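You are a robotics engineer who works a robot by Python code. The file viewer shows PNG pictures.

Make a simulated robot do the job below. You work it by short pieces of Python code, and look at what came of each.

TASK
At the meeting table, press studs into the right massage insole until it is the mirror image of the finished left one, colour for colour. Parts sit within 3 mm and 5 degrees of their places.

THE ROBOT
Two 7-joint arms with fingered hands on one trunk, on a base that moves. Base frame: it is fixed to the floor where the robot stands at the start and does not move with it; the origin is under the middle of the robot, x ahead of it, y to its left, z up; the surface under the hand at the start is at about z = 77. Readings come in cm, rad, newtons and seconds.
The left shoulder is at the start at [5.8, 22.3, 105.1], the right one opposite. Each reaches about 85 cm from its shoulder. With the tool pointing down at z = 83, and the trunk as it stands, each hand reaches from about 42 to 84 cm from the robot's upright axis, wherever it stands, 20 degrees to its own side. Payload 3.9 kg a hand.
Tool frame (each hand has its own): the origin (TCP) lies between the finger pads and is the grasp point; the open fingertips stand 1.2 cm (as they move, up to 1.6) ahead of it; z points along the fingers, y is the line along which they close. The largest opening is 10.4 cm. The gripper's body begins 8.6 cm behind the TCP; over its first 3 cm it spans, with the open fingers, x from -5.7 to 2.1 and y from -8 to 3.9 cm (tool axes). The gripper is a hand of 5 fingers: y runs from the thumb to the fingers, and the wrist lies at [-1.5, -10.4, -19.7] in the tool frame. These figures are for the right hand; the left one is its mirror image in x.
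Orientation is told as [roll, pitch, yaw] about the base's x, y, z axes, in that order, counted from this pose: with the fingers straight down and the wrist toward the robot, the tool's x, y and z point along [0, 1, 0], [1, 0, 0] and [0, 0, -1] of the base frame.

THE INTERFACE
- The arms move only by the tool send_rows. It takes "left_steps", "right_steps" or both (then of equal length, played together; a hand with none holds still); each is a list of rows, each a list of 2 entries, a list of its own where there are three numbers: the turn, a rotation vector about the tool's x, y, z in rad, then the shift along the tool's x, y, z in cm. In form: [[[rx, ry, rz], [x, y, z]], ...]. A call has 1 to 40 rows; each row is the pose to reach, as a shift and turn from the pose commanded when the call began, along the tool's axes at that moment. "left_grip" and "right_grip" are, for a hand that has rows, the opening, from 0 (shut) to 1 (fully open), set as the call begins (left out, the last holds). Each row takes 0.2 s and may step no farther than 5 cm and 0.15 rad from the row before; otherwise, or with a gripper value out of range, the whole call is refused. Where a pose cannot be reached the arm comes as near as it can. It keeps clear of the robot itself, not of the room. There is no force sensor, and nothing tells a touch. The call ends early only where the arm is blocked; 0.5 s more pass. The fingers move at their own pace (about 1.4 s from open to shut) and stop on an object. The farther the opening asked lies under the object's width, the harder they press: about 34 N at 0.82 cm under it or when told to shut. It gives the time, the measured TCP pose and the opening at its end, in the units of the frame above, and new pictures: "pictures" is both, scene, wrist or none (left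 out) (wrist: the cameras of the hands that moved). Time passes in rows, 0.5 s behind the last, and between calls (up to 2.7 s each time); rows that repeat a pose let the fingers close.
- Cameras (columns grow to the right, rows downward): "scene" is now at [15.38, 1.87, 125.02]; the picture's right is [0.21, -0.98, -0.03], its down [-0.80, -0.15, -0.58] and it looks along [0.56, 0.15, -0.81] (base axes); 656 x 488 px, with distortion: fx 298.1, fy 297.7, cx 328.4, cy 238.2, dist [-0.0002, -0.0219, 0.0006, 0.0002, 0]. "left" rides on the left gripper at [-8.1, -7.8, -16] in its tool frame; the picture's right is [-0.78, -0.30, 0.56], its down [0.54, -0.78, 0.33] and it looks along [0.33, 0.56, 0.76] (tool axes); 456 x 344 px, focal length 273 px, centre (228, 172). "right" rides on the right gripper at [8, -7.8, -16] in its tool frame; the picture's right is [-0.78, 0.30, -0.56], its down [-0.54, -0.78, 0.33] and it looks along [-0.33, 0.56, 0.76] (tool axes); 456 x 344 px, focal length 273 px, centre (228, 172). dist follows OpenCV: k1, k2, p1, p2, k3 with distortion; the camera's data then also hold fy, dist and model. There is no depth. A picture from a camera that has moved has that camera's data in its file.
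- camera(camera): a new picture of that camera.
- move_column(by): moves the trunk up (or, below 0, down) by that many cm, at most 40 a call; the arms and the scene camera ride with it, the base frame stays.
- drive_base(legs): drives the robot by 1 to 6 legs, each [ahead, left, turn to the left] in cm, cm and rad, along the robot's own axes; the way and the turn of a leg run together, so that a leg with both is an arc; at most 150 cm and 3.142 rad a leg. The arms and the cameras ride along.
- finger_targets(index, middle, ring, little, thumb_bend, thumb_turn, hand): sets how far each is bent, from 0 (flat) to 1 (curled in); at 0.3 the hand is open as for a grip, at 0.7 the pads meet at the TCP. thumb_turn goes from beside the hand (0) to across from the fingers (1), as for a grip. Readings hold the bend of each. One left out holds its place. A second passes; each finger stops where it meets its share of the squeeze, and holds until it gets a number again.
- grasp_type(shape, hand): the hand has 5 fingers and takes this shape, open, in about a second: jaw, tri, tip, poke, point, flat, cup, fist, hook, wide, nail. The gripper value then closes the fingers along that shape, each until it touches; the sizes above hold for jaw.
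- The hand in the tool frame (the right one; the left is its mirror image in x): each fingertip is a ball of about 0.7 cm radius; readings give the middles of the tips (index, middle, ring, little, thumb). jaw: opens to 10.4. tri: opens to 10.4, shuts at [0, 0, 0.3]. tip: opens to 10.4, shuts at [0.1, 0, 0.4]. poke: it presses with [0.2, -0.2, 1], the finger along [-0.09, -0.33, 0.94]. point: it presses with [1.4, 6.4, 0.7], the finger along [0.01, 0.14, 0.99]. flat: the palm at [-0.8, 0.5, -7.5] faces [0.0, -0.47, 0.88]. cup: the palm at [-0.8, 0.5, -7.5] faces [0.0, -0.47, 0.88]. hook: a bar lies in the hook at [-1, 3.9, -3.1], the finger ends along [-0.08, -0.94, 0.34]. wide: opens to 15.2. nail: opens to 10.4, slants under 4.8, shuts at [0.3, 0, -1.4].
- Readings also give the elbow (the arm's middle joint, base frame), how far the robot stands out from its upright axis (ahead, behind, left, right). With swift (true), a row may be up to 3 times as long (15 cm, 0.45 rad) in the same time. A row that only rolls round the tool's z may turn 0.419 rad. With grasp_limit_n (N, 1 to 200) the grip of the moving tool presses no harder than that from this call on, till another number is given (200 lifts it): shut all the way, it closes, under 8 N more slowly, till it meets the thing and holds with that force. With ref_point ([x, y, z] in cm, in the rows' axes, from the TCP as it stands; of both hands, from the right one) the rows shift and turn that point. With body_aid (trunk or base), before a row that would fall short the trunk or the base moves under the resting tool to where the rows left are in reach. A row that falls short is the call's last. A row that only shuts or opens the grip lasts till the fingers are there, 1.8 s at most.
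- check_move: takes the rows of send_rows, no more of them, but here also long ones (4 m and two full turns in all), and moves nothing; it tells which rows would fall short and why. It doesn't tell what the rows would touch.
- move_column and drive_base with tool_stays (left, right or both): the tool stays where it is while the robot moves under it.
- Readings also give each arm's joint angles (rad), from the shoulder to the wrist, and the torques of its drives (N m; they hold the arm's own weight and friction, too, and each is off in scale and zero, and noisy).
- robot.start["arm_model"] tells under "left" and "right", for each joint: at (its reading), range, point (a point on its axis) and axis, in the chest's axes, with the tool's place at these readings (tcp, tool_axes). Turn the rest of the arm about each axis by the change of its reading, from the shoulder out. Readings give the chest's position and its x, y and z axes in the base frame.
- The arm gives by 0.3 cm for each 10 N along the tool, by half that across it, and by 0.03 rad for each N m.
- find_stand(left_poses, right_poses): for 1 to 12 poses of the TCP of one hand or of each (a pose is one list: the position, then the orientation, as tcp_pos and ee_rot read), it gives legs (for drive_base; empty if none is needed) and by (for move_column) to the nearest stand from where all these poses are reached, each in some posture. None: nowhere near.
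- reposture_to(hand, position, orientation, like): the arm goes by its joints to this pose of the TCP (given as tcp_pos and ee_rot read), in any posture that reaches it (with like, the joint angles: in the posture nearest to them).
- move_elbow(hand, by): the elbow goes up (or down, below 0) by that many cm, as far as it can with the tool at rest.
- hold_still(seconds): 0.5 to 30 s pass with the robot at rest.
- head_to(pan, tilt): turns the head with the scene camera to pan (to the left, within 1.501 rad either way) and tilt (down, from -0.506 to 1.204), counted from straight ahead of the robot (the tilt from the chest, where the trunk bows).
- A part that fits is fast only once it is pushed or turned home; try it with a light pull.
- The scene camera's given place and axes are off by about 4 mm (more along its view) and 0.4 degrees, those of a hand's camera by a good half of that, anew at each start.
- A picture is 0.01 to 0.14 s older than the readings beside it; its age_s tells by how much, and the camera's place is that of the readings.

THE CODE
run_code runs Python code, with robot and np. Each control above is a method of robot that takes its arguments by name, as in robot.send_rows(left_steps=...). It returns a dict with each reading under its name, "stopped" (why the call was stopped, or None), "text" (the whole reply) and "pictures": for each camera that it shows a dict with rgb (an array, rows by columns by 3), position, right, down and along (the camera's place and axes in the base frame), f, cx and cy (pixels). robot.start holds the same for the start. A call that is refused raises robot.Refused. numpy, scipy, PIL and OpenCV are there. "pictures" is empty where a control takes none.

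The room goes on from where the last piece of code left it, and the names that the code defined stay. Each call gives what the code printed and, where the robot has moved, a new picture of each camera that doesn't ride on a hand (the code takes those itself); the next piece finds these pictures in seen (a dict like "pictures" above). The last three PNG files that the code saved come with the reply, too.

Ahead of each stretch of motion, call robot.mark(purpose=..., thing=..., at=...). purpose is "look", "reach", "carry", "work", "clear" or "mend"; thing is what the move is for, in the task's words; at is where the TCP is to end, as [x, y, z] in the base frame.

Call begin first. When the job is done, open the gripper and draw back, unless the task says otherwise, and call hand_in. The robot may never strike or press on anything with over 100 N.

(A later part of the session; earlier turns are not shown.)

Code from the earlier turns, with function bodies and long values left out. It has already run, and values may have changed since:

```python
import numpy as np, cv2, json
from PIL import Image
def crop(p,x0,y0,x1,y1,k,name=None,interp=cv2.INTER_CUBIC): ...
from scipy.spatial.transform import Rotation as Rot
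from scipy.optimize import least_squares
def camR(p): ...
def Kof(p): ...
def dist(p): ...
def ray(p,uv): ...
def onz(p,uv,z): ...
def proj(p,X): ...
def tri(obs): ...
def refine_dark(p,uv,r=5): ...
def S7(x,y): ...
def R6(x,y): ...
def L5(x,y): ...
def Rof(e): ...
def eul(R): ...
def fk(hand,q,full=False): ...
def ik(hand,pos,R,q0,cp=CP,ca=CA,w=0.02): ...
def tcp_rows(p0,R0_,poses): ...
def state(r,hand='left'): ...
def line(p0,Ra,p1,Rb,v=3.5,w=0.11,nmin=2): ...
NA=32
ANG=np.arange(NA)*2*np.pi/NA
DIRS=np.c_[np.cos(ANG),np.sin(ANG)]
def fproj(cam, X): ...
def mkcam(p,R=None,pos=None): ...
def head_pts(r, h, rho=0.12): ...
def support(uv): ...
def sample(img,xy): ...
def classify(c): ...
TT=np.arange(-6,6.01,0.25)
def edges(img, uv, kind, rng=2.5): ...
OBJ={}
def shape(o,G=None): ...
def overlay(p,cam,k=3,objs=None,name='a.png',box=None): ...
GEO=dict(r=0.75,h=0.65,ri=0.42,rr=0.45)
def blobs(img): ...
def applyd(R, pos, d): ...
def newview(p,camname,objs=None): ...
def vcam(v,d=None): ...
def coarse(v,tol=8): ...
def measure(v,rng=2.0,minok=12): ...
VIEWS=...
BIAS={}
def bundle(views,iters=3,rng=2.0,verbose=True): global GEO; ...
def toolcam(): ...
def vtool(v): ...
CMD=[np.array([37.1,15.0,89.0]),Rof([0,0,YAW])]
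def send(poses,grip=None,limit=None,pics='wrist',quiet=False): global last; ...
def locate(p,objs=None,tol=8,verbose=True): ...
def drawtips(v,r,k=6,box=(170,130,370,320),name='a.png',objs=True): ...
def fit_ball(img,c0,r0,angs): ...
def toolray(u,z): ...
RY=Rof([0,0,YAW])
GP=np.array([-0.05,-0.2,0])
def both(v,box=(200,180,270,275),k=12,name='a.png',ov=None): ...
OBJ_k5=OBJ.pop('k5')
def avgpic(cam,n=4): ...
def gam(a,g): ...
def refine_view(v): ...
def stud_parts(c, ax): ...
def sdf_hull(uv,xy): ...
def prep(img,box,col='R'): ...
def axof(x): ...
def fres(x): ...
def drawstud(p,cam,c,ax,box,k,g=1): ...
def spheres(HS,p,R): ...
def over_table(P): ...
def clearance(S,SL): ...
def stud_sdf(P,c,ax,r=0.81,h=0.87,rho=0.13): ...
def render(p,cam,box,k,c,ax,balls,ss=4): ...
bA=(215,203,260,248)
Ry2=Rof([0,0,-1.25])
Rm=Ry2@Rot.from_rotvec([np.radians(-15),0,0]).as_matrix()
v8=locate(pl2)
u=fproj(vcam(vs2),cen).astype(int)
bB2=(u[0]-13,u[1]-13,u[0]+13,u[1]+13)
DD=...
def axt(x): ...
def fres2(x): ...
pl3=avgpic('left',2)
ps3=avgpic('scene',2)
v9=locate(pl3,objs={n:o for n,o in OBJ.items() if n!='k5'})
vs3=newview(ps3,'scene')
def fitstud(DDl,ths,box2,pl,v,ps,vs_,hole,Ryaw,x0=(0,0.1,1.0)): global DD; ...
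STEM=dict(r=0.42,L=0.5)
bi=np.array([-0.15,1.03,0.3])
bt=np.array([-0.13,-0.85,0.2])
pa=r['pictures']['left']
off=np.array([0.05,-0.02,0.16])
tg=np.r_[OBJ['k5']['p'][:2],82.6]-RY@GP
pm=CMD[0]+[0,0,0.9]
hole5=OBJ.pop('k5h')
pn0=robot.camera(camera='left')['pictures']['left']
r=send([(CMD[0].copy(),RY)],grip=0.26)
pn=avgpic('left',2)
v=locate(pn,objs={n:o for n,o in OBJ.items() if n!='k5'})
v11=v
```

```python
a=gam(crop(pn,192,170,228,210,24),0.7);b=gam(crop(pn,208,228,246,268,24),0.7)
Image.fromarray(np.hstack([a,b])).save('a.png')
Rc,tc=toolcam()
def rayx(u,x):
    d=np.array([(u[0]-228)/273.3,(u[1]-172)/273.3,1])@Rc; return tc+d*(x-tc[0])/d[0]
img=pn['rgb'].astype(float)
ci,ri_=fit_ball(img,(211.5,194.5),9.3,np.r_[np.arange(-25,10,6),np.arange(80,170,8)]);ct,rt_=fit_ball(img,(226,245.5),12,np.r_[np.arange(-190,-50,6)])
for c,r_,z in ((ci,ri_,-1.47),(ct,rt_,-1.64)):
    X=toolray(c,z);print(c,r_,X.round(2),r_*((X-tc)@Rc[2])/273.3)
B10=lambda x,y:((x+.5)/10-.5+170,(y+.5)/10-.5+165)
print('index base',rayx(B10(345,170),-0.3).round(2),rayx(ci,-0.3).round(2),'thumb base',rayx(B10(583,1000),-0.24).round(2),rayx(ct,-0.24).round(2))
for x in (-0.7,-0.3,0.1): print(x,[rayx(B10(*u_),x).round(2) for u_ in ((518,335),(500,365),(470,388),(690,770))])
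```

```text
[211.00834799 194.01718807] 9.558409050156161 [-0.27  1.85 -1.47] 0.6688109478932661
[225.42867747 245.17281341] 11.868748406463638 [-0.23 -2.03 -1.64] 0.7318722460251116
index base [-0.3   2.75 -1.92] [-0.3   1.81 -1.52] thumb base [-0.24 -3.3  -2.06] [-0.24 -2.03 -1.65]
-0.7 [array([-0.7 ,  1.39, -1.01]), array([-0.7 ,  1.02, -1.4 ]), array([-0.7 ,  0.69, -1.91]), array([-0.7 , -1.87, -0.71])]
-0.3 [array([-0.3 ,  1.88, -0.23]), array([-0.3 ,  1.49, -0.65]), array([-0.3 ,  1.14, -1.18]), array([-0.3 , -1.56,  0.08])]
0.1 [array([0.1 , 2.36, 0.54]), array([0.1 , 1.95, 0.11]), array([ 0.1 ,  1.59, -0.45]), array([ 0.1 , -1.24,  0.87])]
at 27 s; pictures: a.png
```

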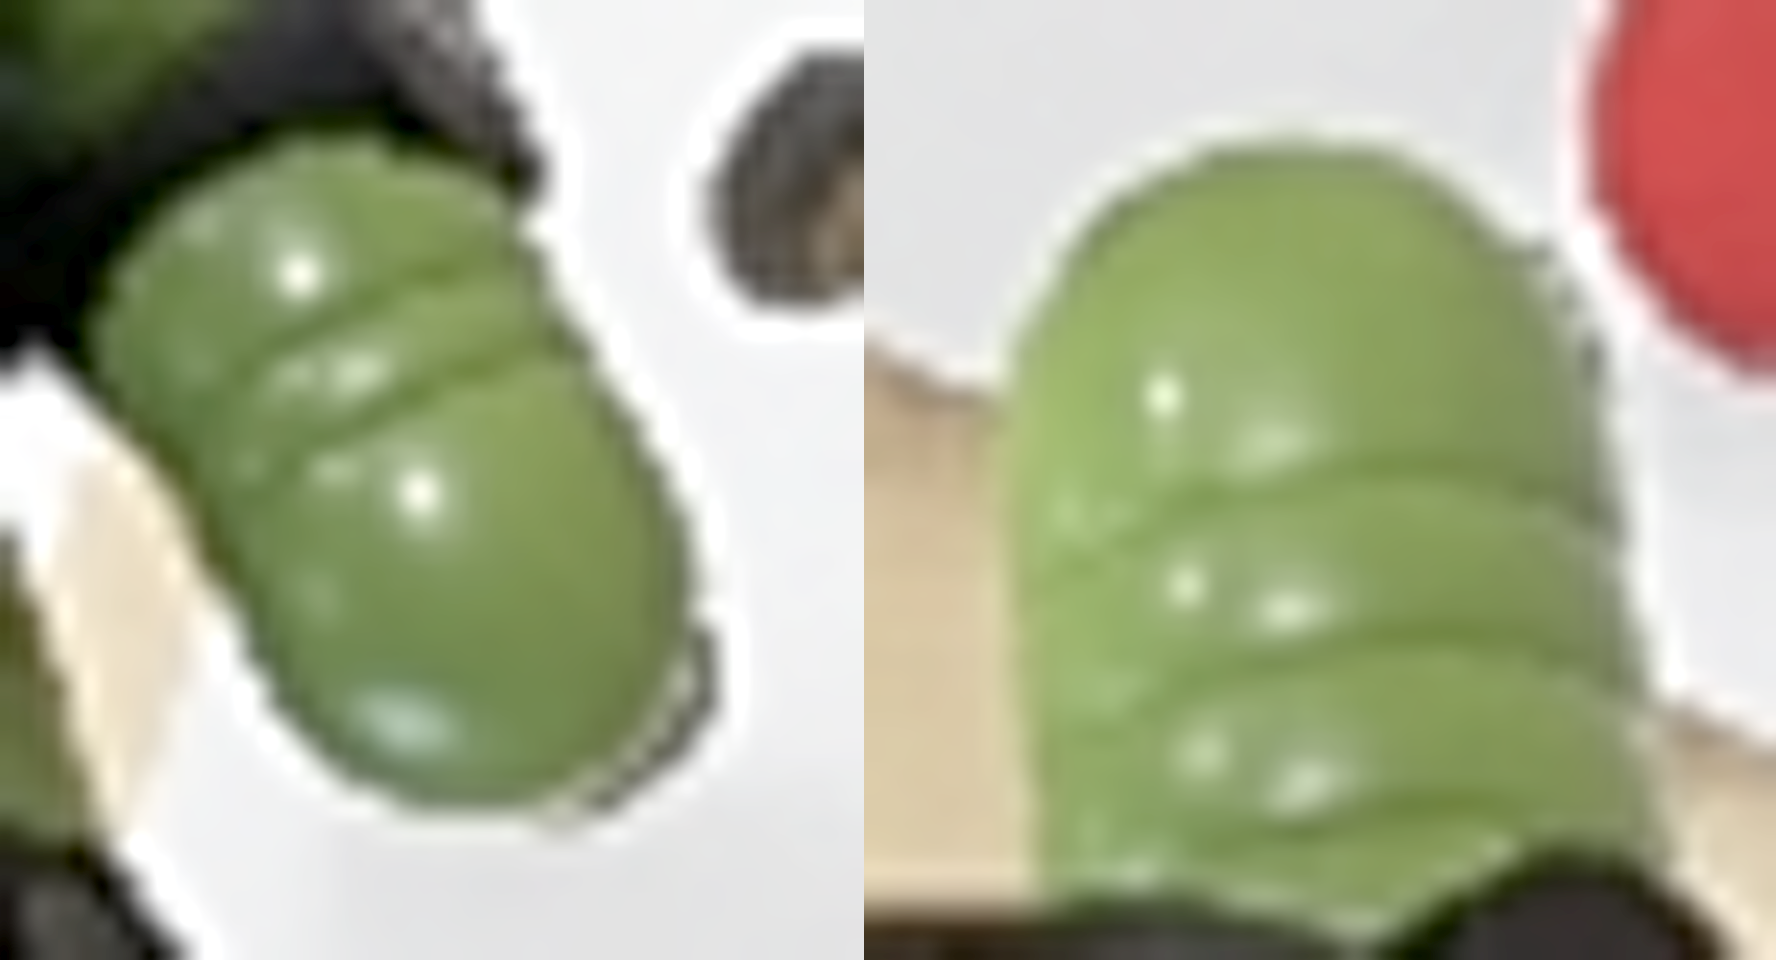

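```python
def fit_obj(views,o,freez=False,minok=8):
    p=o['p'].copy()
    for it,rng_ in enumerate((4,2.5,1.5)):
        ob=[]
        for v in views:
            cam=vcam(v);uv=fproj(cam,p+shape(o));m,ok=edges(v['img'],uv,o['kind'],rng_);h,i=support(uv)
            if ok.sum()>=minok: ob.append((cam,shape(o)[i[ok]],DIRS[ok],m[ok]-BIAS[(v['cn'],o['kind'])]))
        if not ob: return None,0,9
        def f(x):
            P=np.r_[x[:2],x[2] if freez else o['p'][2]]
            return np.concatenate([(fproj(c,P+S)*Dn).sum(1)-m for c,S,Dn,m in ob]+[[(x[2]-o['p'][2])*0.1]])
        s=least_squares(f,p,loss='soft_l1',f_scale=0.3);p=np.r_[s.x[:2],s.x[2] if freez else o['p'][2]]
    return p,sum(len(z[3]) for z in ob),np.sqrt((s.fun**2).mean())
pk,n_,e_=fit_obj([v11],OBJ['k5']);print(pk-OBJ['k5']['p'],n_,e_)
OBJ['k5']=dict(kind='R',grp='rs',p=pk)
GP=np.array([-0.25,-0.08,0]);off=v11['tool'][0]-CMD[0]
tg=np.r_[pk[:2],78.35]-RY@GP
r=send(line(CMD[0],CMD[1],tg-off,RY,nmin=6))
v=locate(r['pictures']['left']);v12=v
print('stud in tool',v['tool'][1].T@(pk-v['tool'][0]),r['left_joint torques'])
both(v,box=(170,165,260,270),k=10,ov={'k5':OBJ['k5']})
```

```text
[0.04116974 0.05229333 0.        ] 32 0.09161527500652297
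t 28.3 stop None cmd [37.35 14.9  78.19] read [37.41, 14.97, 78.44] [0.001, -0.001, -0.9] w 2.71 tips [-0.29, 2.17, -1.32] [-0.26, -2.25, -1.51] [0.71, 0.93, 0.95, 0.96, 0.5, 1.0]
  vis n 22 rms 0.17 tool [37.41 14.86 78.48] [ 0.001 -0.001 -0.9  ] vis-cmd [ 0.06 -0.04  0.28] vis-read [ 0.   -0.11  0.04]
stud in tool [-0.32905403 -0.13574546 -1.51945178] [11.67, 0.61, 6.86, 0.75, 0.03, 0.64, -0.03]
at 28 s; pictures: scene, a.png
```

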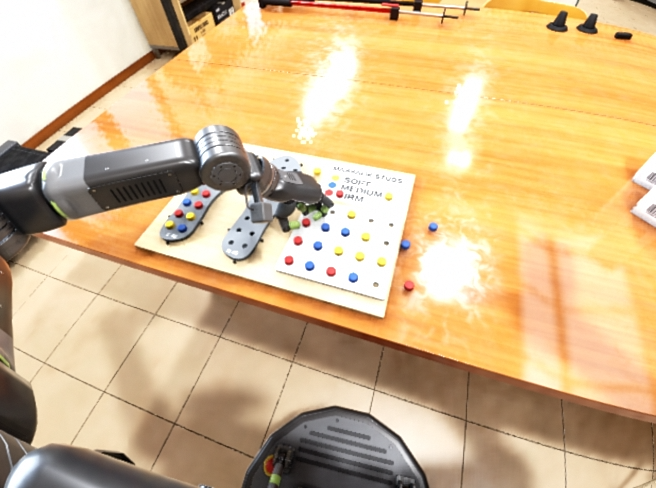

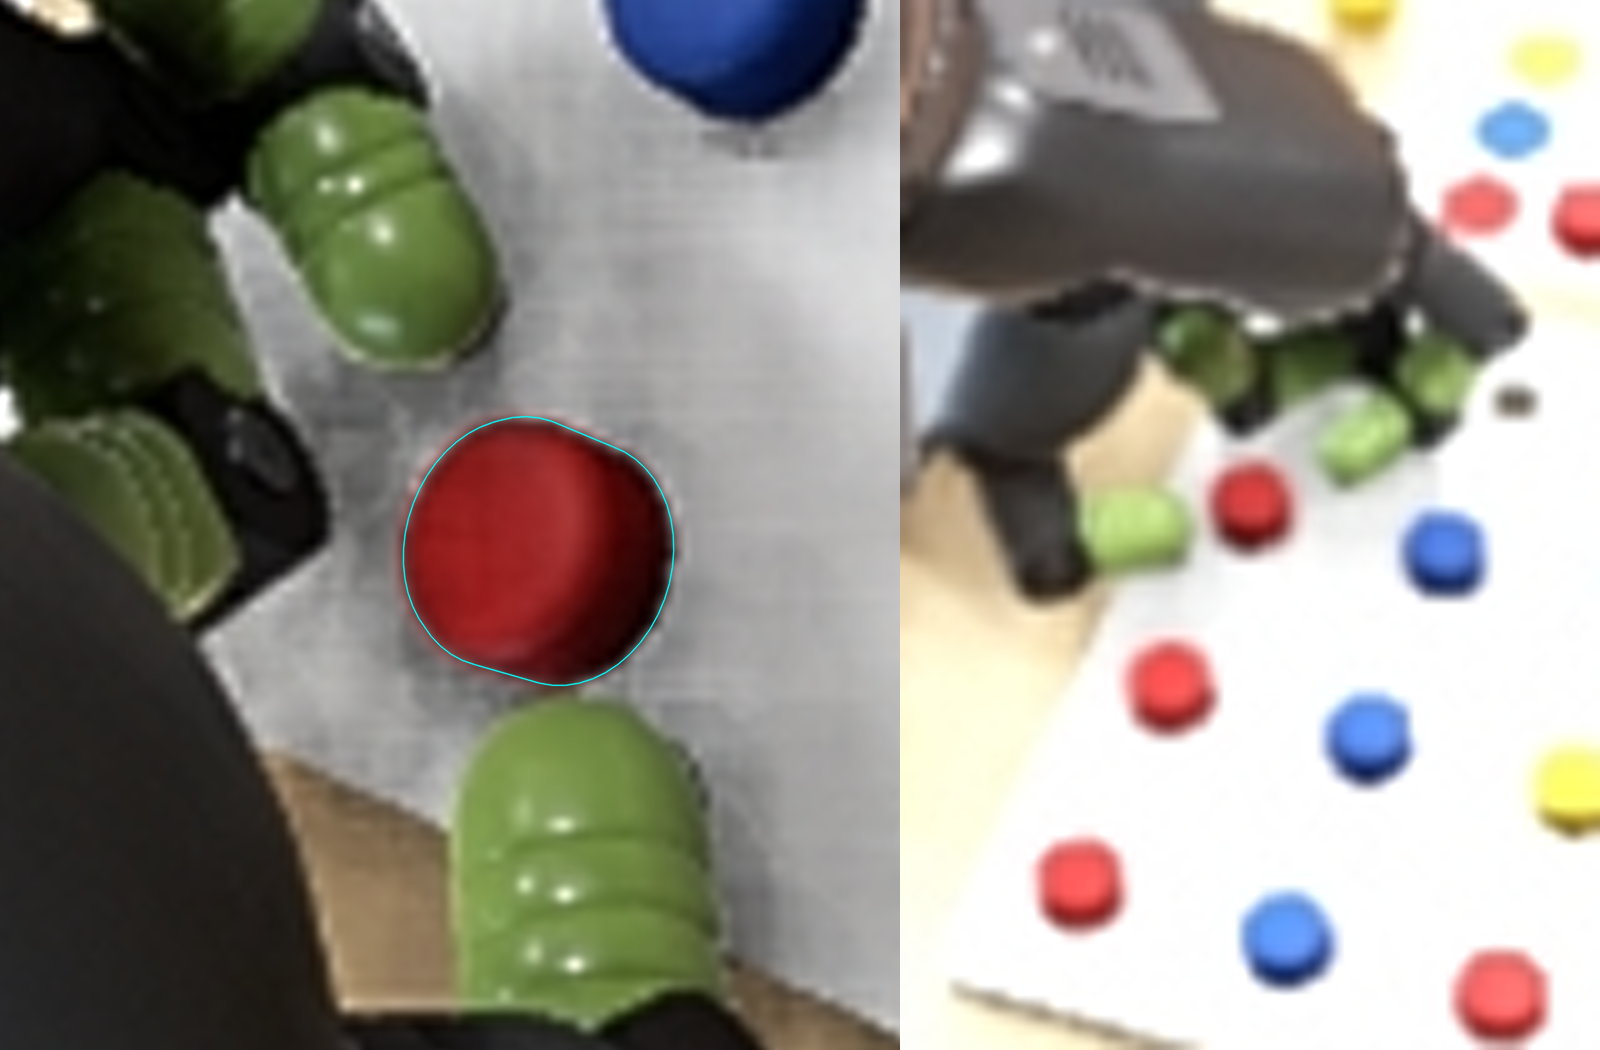

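```python
r=send([(CMD[0]+[0,0,-0.08]+RY@[-0.04,0,0],RY)],grip=0.0,limit=5)
v=locate(r['pictures']['left'],objs={n:o for n,o in OBJ.items() if n!='k5'});v13=v
print('stud in tool',v['tool'][1].T@(pk-v['tool'][0]),r['left_joint torques'])
both(v,box=(185,175,255,255),k=13,ov={'k5':OBJ['k5']})
```

```text
t 29.1 stop None cmd [37.32 14.87 78.11] read [37.42, 14.92, 78.42] [0.0, -0.003, -0.901] w 1.59 tips [-0.29, 1.31, -1.38] [-0.14, -1.6, -1.5] [0.73, 0.93, 0.95, 0.96, 0.5, 1.0]
  vis n 21 rms 0.16 tool [37.42 14.8  78.45] [ 0.001 -0.003 -0.9  ] vis-cmd [ 0.1  -0.07  0.34] vis-read [ 0.   -0.12  0.03]
stud in tool [-0.3068713  -0.18306192 -1.54712639] [10.93, 1.41, 5.76, 0.75, 0.01, 0.04, -0.11]
at 29 s; pictures: scene, a.png
```

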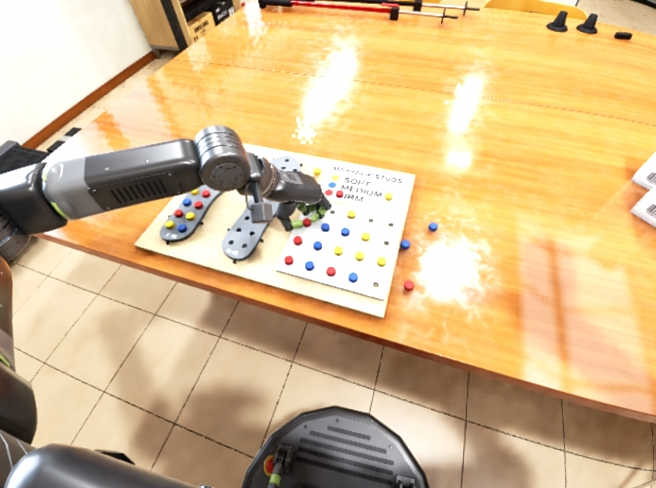

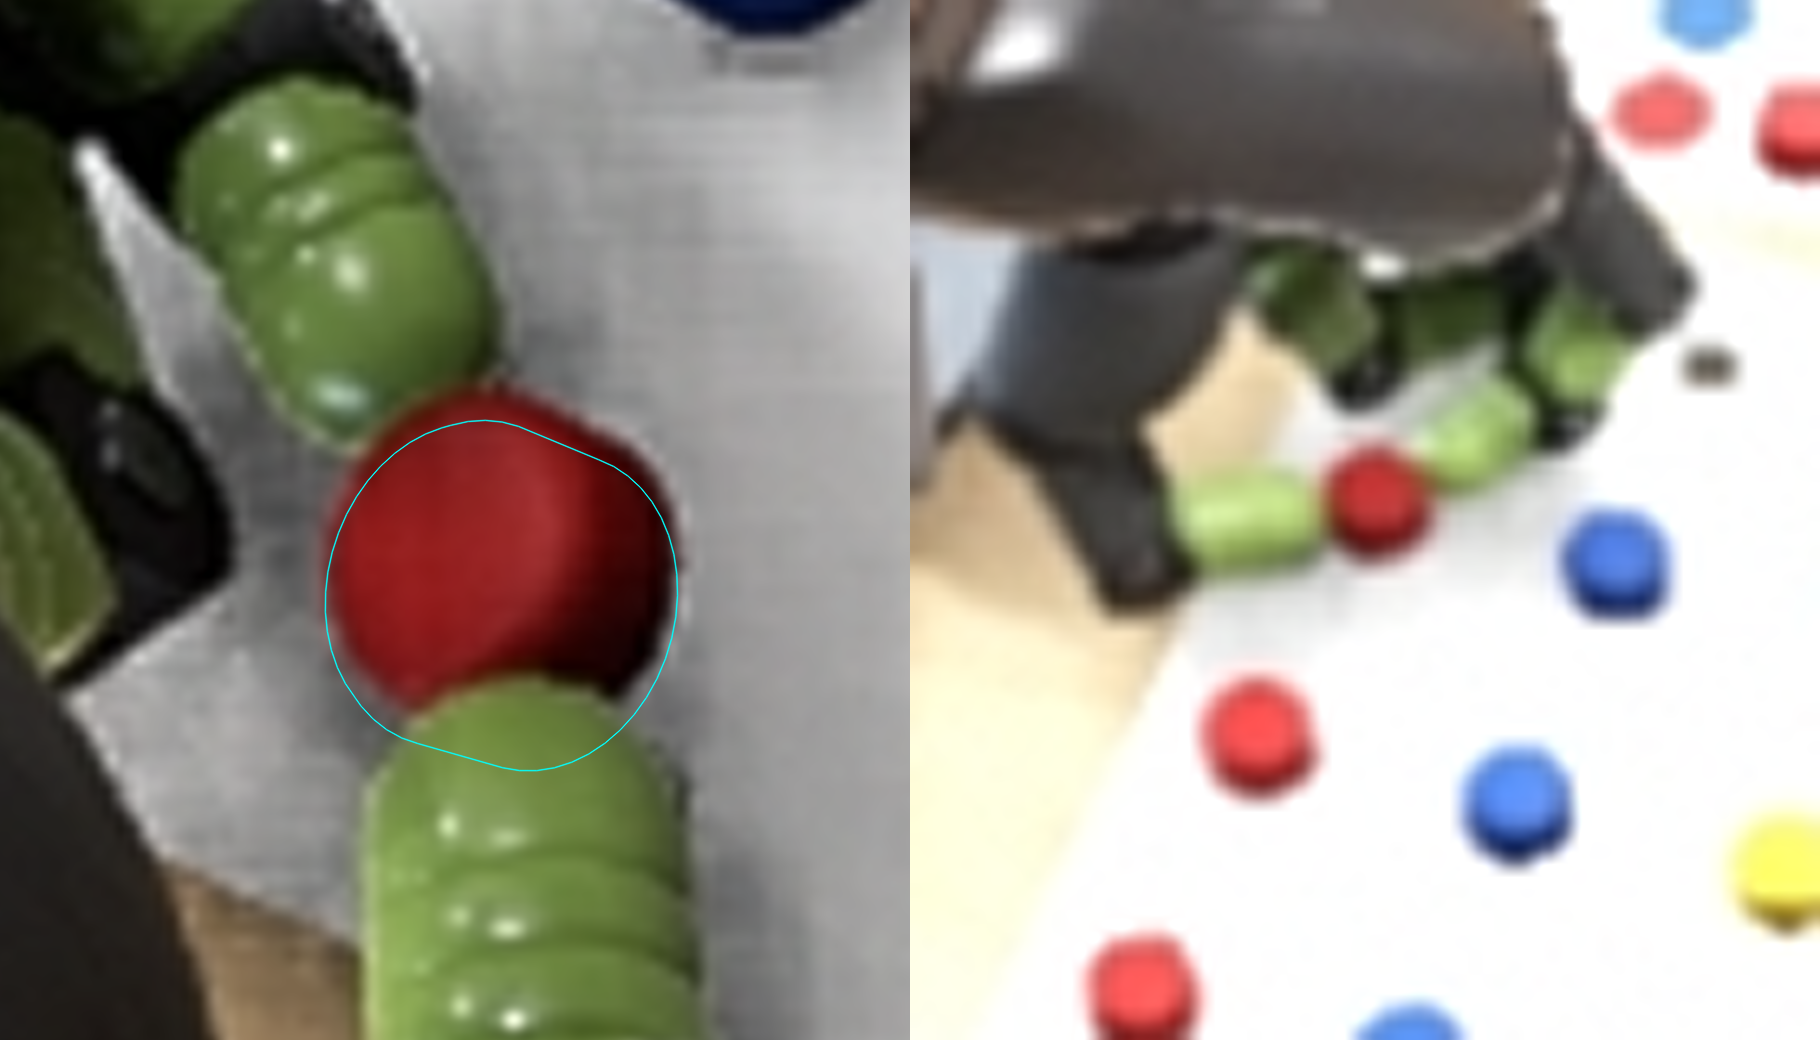

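```python
robot.mark(purpose='carry',thing='red stud',at=[36.5,27.2,78.6])
r=send([(CMD[0]+[0,0,dz],RY) for dz in (0.4,1.1,1.9,2.4)])
OBJ['k5']=hole5
v=locate(r['pictures']['left']);v14=v
both(v,box=(185,175,255,255),k=13)
Image.fromarray(np.hstack([gam(crop(v13['p'],200,195,245,240,20),.7),gam(crop(v14['p'],200,195,245,240,20),.7)])).save('b.png')
```

```text
t 30.2 stop None cmd [37.32 14.87 80.51] read [37.1, 14.8, 80.54] [0.001, 0.004, -0.903] w 1.3 tips [-0.31, 1.22, -1.44] [-0.14, -1.6, -1.5] [0.74, 0.97, 0.99, 1.0, 0.5, 1.0]
  vis n 26 rms 0.17 tool [37.27 14.83 80.71] [ 0.001  0.    -0.9  ] vis-cmd [-0.05 -0.04  0.2 ] vis-read [0.17 0.03 0.17]
at 30 s; pictures: scene, a.png, b.png
```

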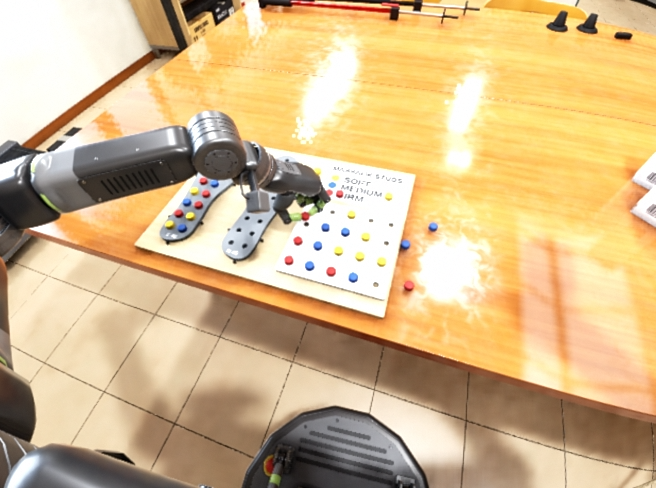

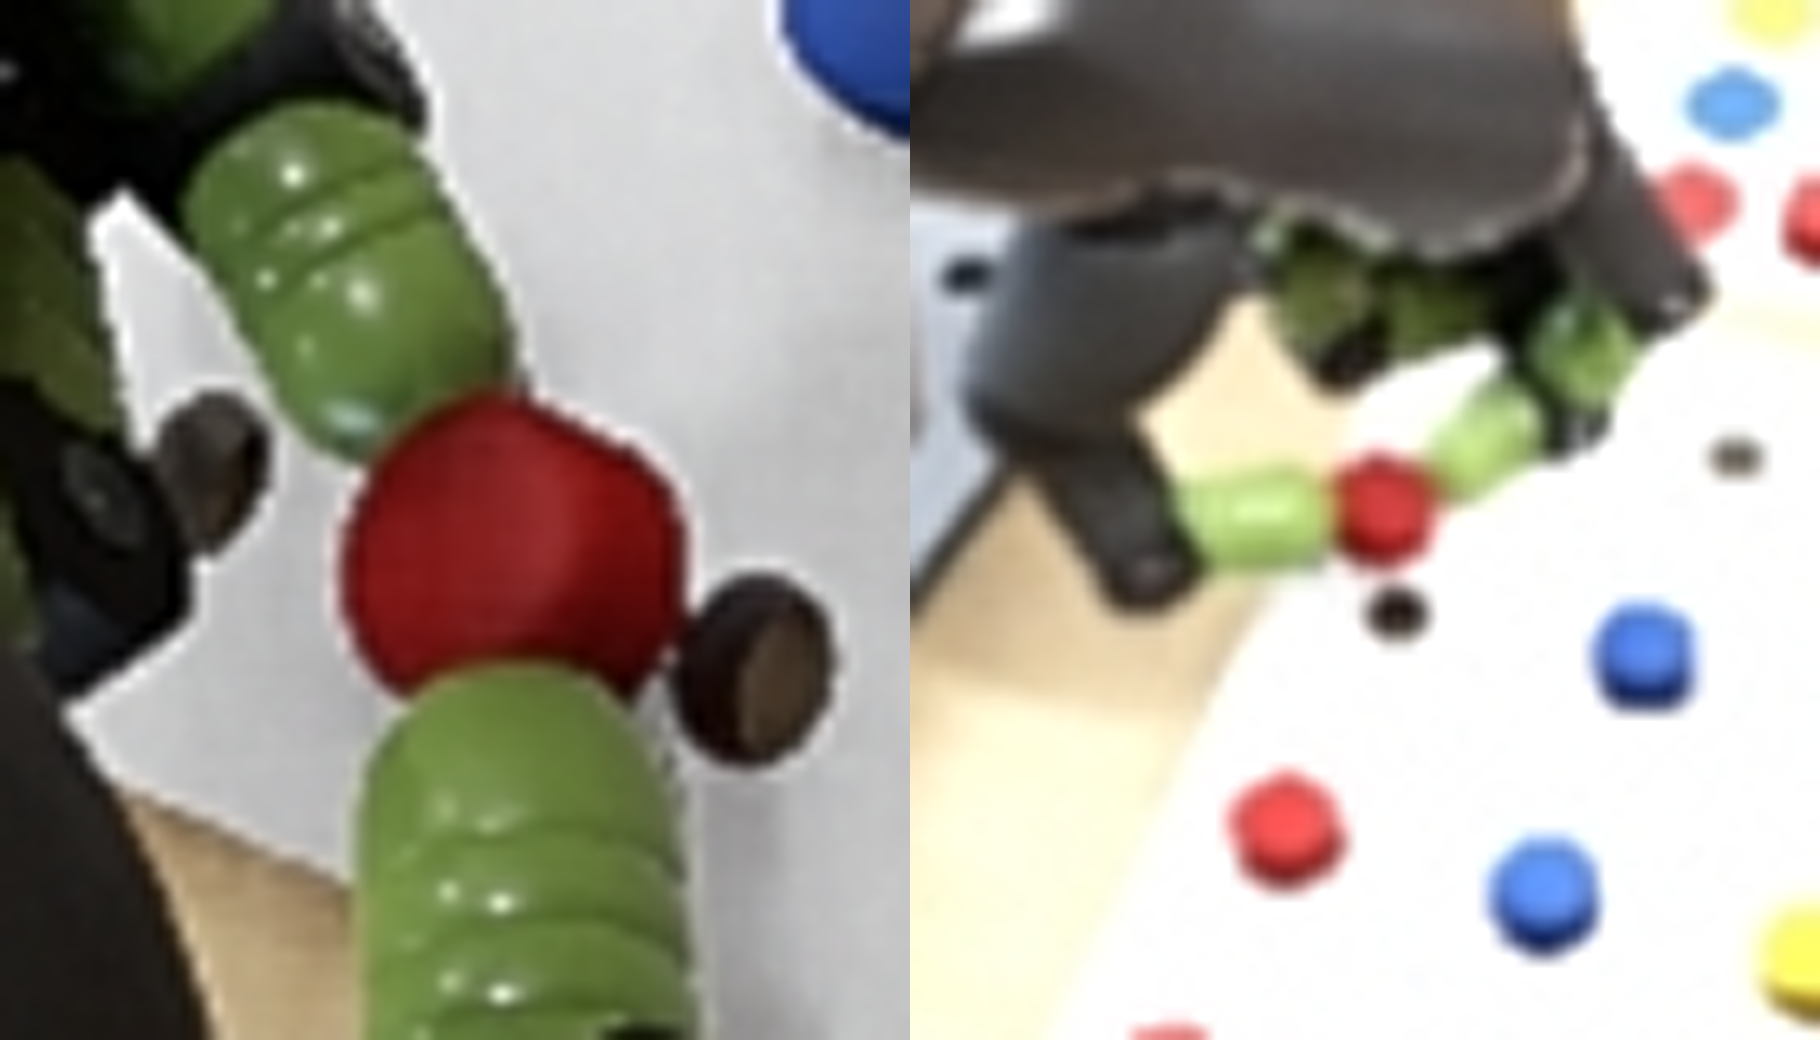

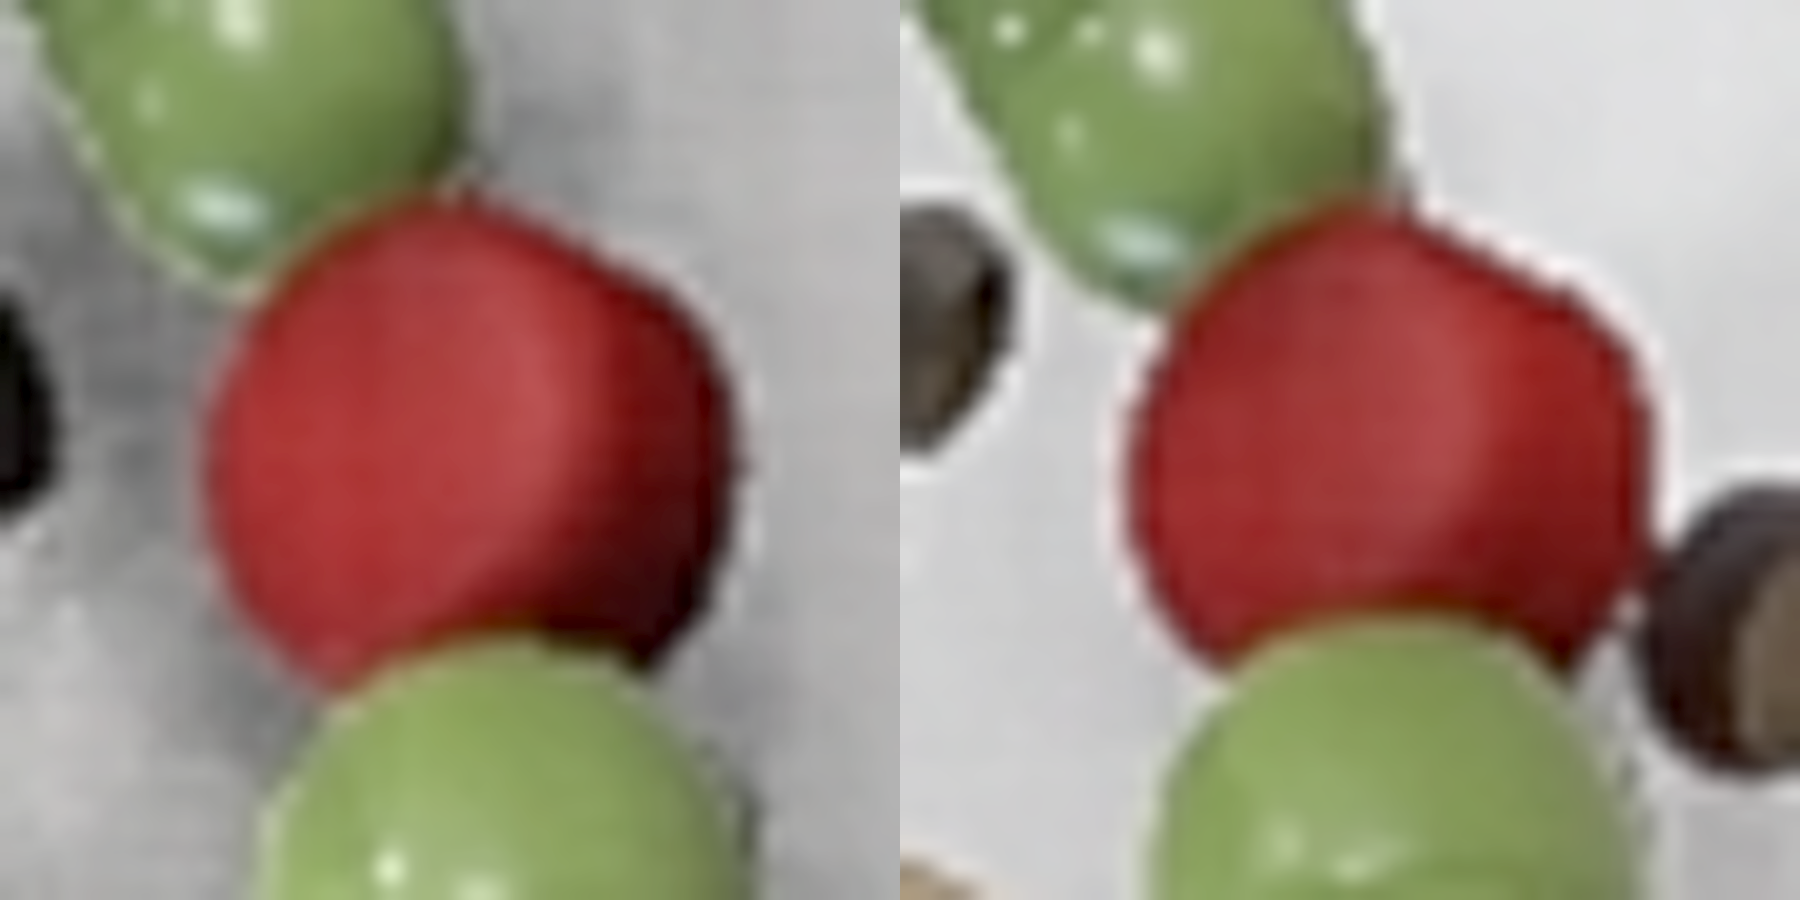

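```python
def axt2(a,b): return Rot.from_rotvec([a,b,0]).as_matrix()@np.diag([1,-1,-1.])
def fit_inhand(v,col,x0,zs=0.04,ts=0.08,verbose=True):
    # x: centre of the head in the tool frame, tilt about tool x and y
    Rc,tc=toolcam();cam=mkcam(v['p'],Rc,tc);S=head_pts(GEO['r'],GEO['h'])+[0,0,GEO['h']/2]
    x=np.array(x0,float);x0=x.copy()
    for rng_ in (4,2.5,1.5,1.5):
        uv=fproj(cam,x[:3]+S@axt2(*x[3:]).T);m,ok=edges(v['img'],uv,col,rng_)
        if ok.sum()<6: print('  stud not seen',ok.sum());return None
        M=m[ok]-BIAS[('left',col)]
        def f(x):
            uv=fproj(cam,x[:3]+S@axt2(*x[3:]).T)
            return np.r_[((uv@DIRS[ok].T).max(0)-M)/0.2,(x[2]-x0[2])/zs,x[3:]/ts]
        s=least_squares(f,x,loss='soft_l1');x=s.x
    tip=x[:3]+axt2(*x[3:])@[0,0,-GEO['h']/2-0.5]
    if verbose: print('  in hand',x[:3].round(2),'tilt',np.degrees(x[3:]).round(1),'stem end',tip.round(2),'n',ok.sum(),'rms %.2f'%(0.2*np.sqrt((s.fun[:-3]**2).mean())))
    return x
def stem_end(x): return x[:3]+axt2(*x[3:])@[0,0,-GEO['h']/2-0.5]
c0=v13['tool'][1].T@(pk-[0,0,GEO['h']/2]-v13['tool'][0])
xa=fit_inhand(v13,'R',np.r_[c0,0,0]);xb=fit_inhand(v14,'R',np.r_[c0,0,0])
def arc(p0,Ra,p1,Rb,rise0=0.0,drop1=0.8,v=4.0,nmin=5):
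    # smooth path that leaves p0 upward (rise0) and comes down onto p1 (drop1)
    p0=np.array(p0,float);p1=np.array(p1,float)
    top=max(p0[2]+rise0,p1[2]+drop1)
    c1=np.r_[p0[:2],top+(top-p0[2])*0.33];c2=np.r_[p1[:2],top+(top-p1[2])*0.33]
    t=np.linspace(0,1,200)[:,None]
    B=(1-t)**3*p0+3*(1-t)**2*t*c1+3*(1-t)*t**2*c2+t**3*p1
    s=np.r_[0,np.cumsum(np.linalg.norm(np.diff(B,axis=0),axis=1))]
    rv=Rot.from_matrix(Ra.T@Rb).as_rotvec()
    n=max(nmin,int(np.ceil(1.5*max(s[-1]/v,np.linalg.norm(rv)/0.12))))
    out=[]
    for i in range(1,n+1):
        q=i/n;q=q*q*(3-2*q)
        out.append((np.array([np.interp(q*s[-1],s,B[:,k]) for k in range(3)]),Ra@Rot.from_rotvec(rv*q).as_matrix()))
    return out
OFF=np.array([0.04,-0.04,0.16])
H=OBJ['h2']['p']
tg=H+[0,0,0.45]-RY@stem_end(xb)
robot.mark(purpose='carry',thing='red stud',at=(tg-[0,0,0.95]).round(1).tolist())
r=send(arc(CMD[0],CMD[1],tg-OFF,RY,0.6,1.5))
v=locate(r['pictures']['left']);v15=v
x=fit_inhand(v,'R',np.r_[c0,0,0])
print('stem end - hole',(v['tool'][0]+v['tool'][1]@stem_end(x)-H).round(3))
overlay(v['p'],vcam(v),3,name='b.png')
both(v,box=(185,175,255,255),k=13,ov={'h':OBJ['h2']})
```

```text
in hand [-0.41 -0.08 -1.18] tilt [-0.7  1.9] stem end [-0.38 -0.07 -0.24] n 25 rms 0.17
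  in hand [-0.43 -0.09 -1.1 ] tilt [3.5 1.5] stem end [-0.4  -0.15 -0.15] n 22 rms 0.10
t 32.3 stop None cmd [52.43 24.25 79.4 ] read [52.3, 24.26, 79.49] [0.001, 0.004, -0.903] w 1.19 tips [-0.45, 1.13, -1.39] [-0.35, -1.42, -1.51] [0.74, 0.98, 0.99, 1.0, 0.5, 1.0]
  vis n 13 rms 0.24 tool [52.26 24.13 79.6 ] [ 0.     0.001 -0.9  ] vis-cmd [-0.17 -0.11  0.21] vis-read [-0.04 -0.13  0.11]
  in hand [-0.5  -0.08 -1.11] tilt [-5.5  1.4] stem end [-0.48  0.01 -0.17] n 18 rms 0.18
stem end - hole [-0.165 -0.245  0.517]
at 32 s; pictures: scene, b.png, a.png
```

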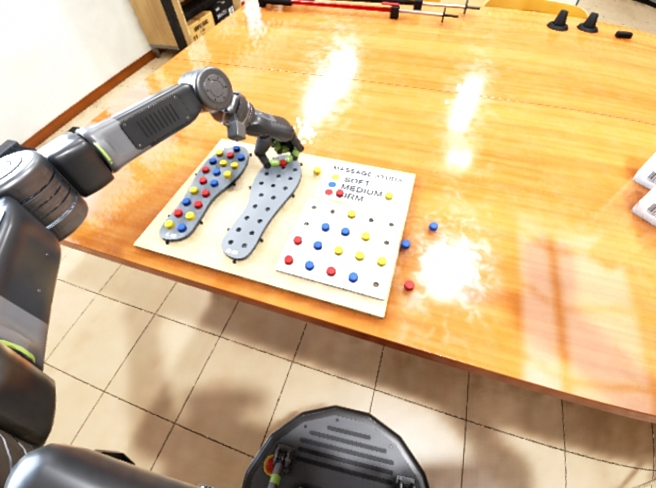

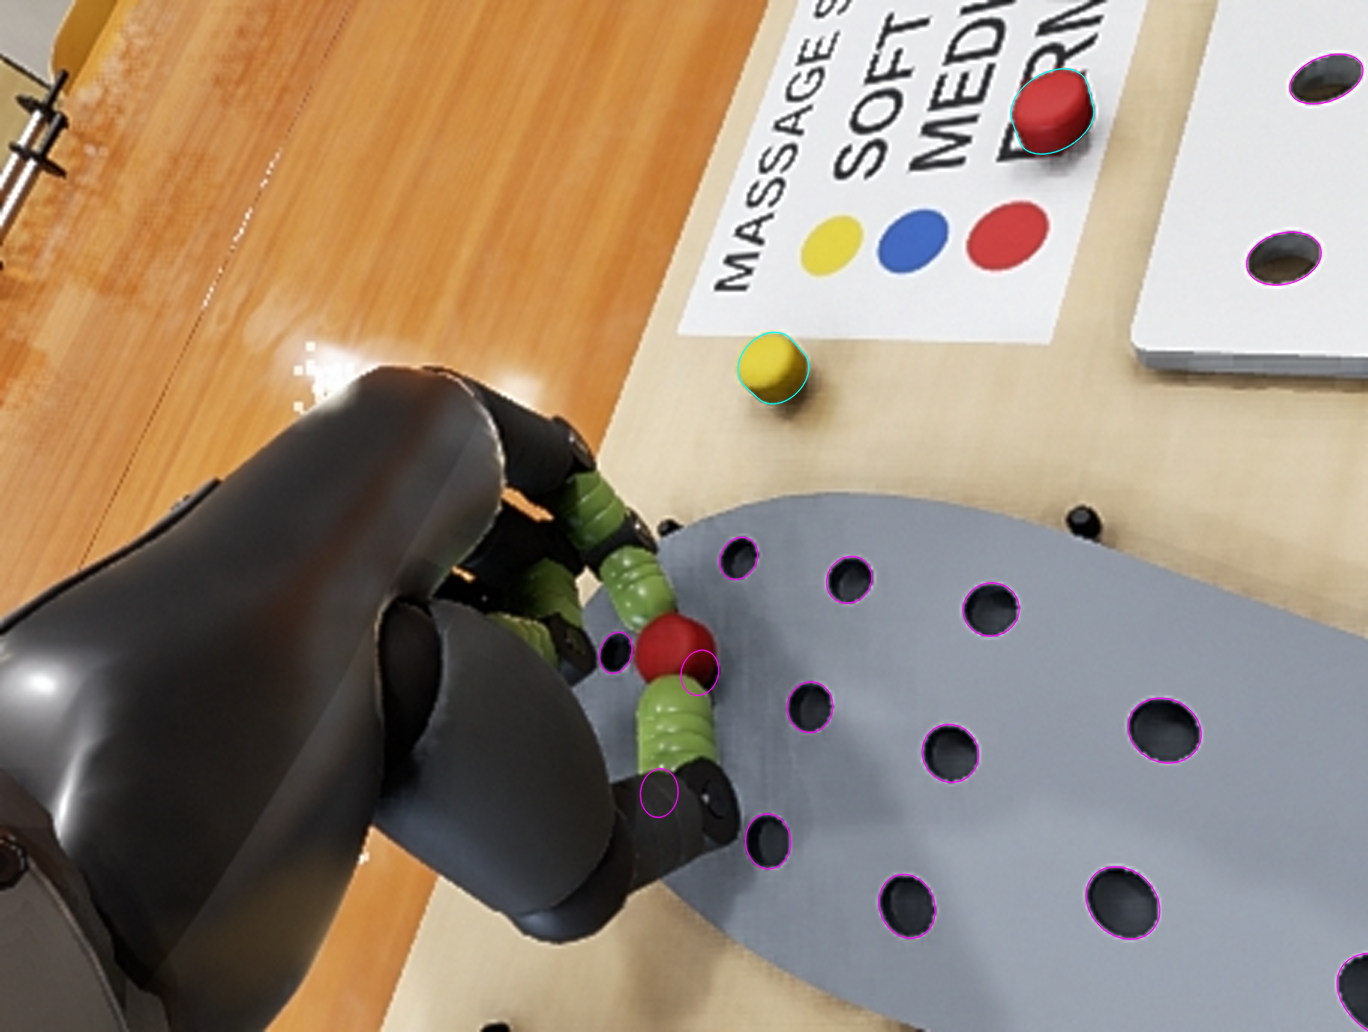

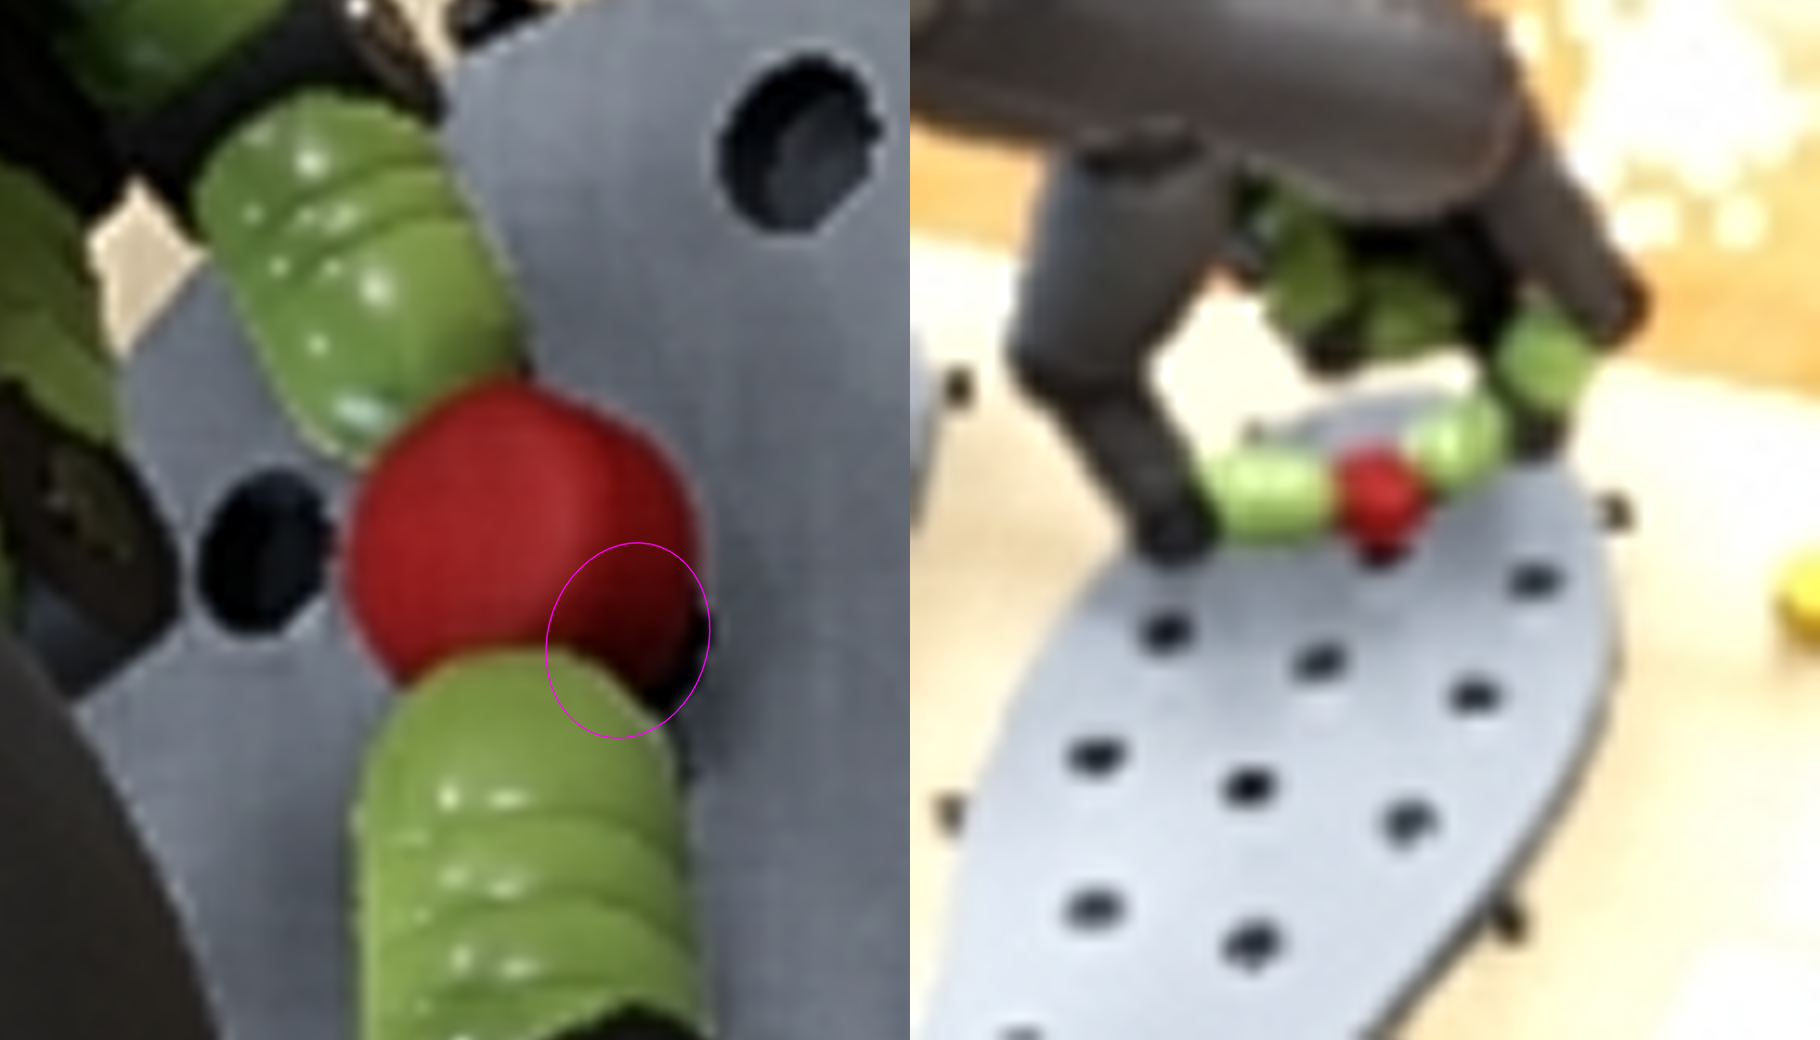

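```python
def edges(img,uv,kind,rng=2.5,allow_green=None):
    h,i=support(uv); P=uv[i]
    xy=P[:,None,:]+TT[None,:,None]*DIRS[:,None,:]
    c=sample(img,xy)
    if kind=='K':
        lum=c.mean(2);bg=np.median(lum[:,TT>=3.0]);ins=lum<0.68*bg
    else: ins=classify(c)[kind]
    out=np.zeros(NA);ok=np.zeros(NA,bool);H,W=img.shape[:2]
    for a in range(NA):
        if not(3<P[a,0]<W-4 and 3<P[a,1]<H-4): continue
        k=np.where(ins[a,:-1]&~ins[a,1:])[0]; k=k[np.abs(TT[k])<=rng]
        if len(k)==0: continue
        k=k[np.abs(TT[k]).argmin()]
        if k<6 or k+9>=len(TT): continue
        ci=c[a,k-5:k-2].mean(0);co=c[a,k+6:k+9].mean(0)
        if not ins[a,k-4] or ins[a,k+7]: continue
        green=co[1]>co[0]*1.02 and co[1]>1.25*co[2]
        if green:
            if allow_green is None or not allow_green[a]: continue
        elif co.max()<60: continue
        if kind=='K' and (ci.max()-ci.min()>45 or co.max()-co.min()>50): continue
        d=co-ci
        if d@d<35**2: continue
        s=(c[a,k-4:k+8]-ci)@d/(d@d)
        j=np.where((s[:-1]<0.5)&(s[1:]>=0.5))[0]
        if len(j)==0: continue
        j=j[0]; out[a]=h[a]+TT[k-4+j]+0.25*(0.5-s[j])/(s[j+1]-s[j]); ok[a]=True
    return out,ok
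AG=(np.degrees(ANG)>200)&(np.degrees(ANG)<285)
def fit_inhand(v,col,x0,zs=0.04,ts=0.08,verbose=True,draw=None):
    Rc,tc=toolcam();cam=mkcam(v['p'],Rc,tc);S=head_pts(GEO['r'],GEO['h'])+[0,0,GEO['h']/2]
    x=np.array(x0,float);x0=x.copy()
    for rng_ in (4,2.5,1.5,1.5):
        uv=fproj(cam,x[:3]+S@axt2(*x[3:]).T);m,ok=edges(v['img'],uv,col,rng_,AG)
        ok&=~((np.degrees(ANG)>55)&(np.degrees(ANG)<125))
        if ok.sum()<6: print('  stud not seen',ok.sum());return None
        M=m[ok]-BIAS[('left',col)]
        def f(x):
            uv=fproj(cam,x[:3]+S@axt2(*x[3:]).T)
            return np.r_[((uv@DIRS[ok].T).max(0)-M)/0.2,(x[2]-x0[2])/zs,x[3:]/ts]
        s=least_squares(f,x,loss='soft_l1');x=s.x
    if verbose: print('  in hand',x[:3].round(2),'tilt',np.degrees(x[3:]).round(1),'stem end',stem_end(x).round(2),'n',ok.sum(),'rms %.2f'%(0.2*np.sqrt((s.fun[:-3]**2).mean())))
    v['ih']=x
    return x
def drawih(v,k=14,box=(200,192,246,240)):
    Rc,tc=toolcam();x=v['ih']
    return drawstud(v['p'],mkcam(v['p'],Rc,tc),x[:3],axt2(*x[3:])[:,2],box,k,0.7)
v14['objs']=dict(OBJ)
VIEWS+= [v15,v14,v8]
for v in (v8,): v['objs'].pop('k5',None)
bundle(VIEWS,2)
for v in (v13,v14,v15):
    v['tool']=vtool(v)
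c0=v13['tool'][1].T@(np.r_[pk[:2],OBJ['k6']['p'][2]]-[0,0,GEO['h']/2]-v13['tool'][0])
for v in (v13,v14,v15): x=fit_inhand(v,'R',np.r_[c0,0,0])
H=OBJ['h2']['p'];print('stem end - hole',(v['tool'][0]+v['tool'][1]@stem_end(x)-H).round(3), len(v15['obs']))
Image.fromarray(np.hstack([drawih(v,13) for v in (v13,v14,v15)])).save('a.png')
```

```text
rms 0.242 {'bs': (np.float64(79.714), np.float64(0.17)), 'ih': (np.float64(79.214), np.float64(0.17)), 'ls': (np.float64(80.064), np.float64(0.17)), 'rh': (np.float64(79.101), np.float64(0.17)), 'rs': (np.float64(79.992), np.float64(0.17)), 'ts': (np.float64(78.535), np.float64(0.17))} {'r': np.float64(0.833), 'h': np.float64(0.914), 'ri': np.float64(0.528), 'rr': np.float64(0.566)} [0.004 0.009 0.004 0.004]
{'left': array([ 0.0009,  0.0023,  0.0019,  0.2915, -0.0271, -0.1672]), 'scene': array([-0.0029,  0.001 , -0.0031,  0.3078,  0.0293, -0.362 ]), 'right': array([-0.0014,  0.0031,  0.0015,  0.1269, -0.0094,  0.1149])} [0.002 0.001 0.002 0.111 0.094 0.115]
[-0.12 -0.19 -0.12 -0.27 -0.23 -0.5  -0.42 -0.32 -0.35 -0.25 -0.2  -0.39]
scene 65 [-0.     0.    -0.     0.018  0.001 -0.001]
left 43 [ 0.     0.001 -0.001 -0.01  -0.057  0.044]
right 13 [-0.001  0.001  0.001  0.032 -0.002  0.029]
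scene 66 [-0.     0.    -0.     0.001  0.001 -0.021]
left 52 [ 0.001  0.002 -0.001  0.045 -0.002  0.076]
left 35 [ 0.001 -0.001  0.001 -0.018  0.036 -0.124]
left 30 [-0.001 -0.     0.     0.006  0.016  0.032]
left 14 [-0.    -0.     0.     0.009 -0.042 -0.026]
left 27 [ 0.     0.     0.     0.045  0.008 -0.02 ]
left 25 [-0.001 -0.001  0.001 -0.003  0.035 -0.024]
  in hand [-0.43 -0.04 -1.13] tilt [1.5 2. ] stem end [-0.39 -0.07 -0.18] n 22 rms 0.15
  in hand [-0.45 -0.07 -1.08] tilt [5.6 0.2] stem end [-0.45 -0.17 -0.13] n 23 rms 0.11
  in hand [-0.55 -0.08 -1.13] tilt [-1.7  4.5] stem end [-0.47 -0.05 -0.18] n 21 rms 0.55
stem end - hole [-0.172 -0.175  0.519] 14
at 32 s; pictures: a.png
```

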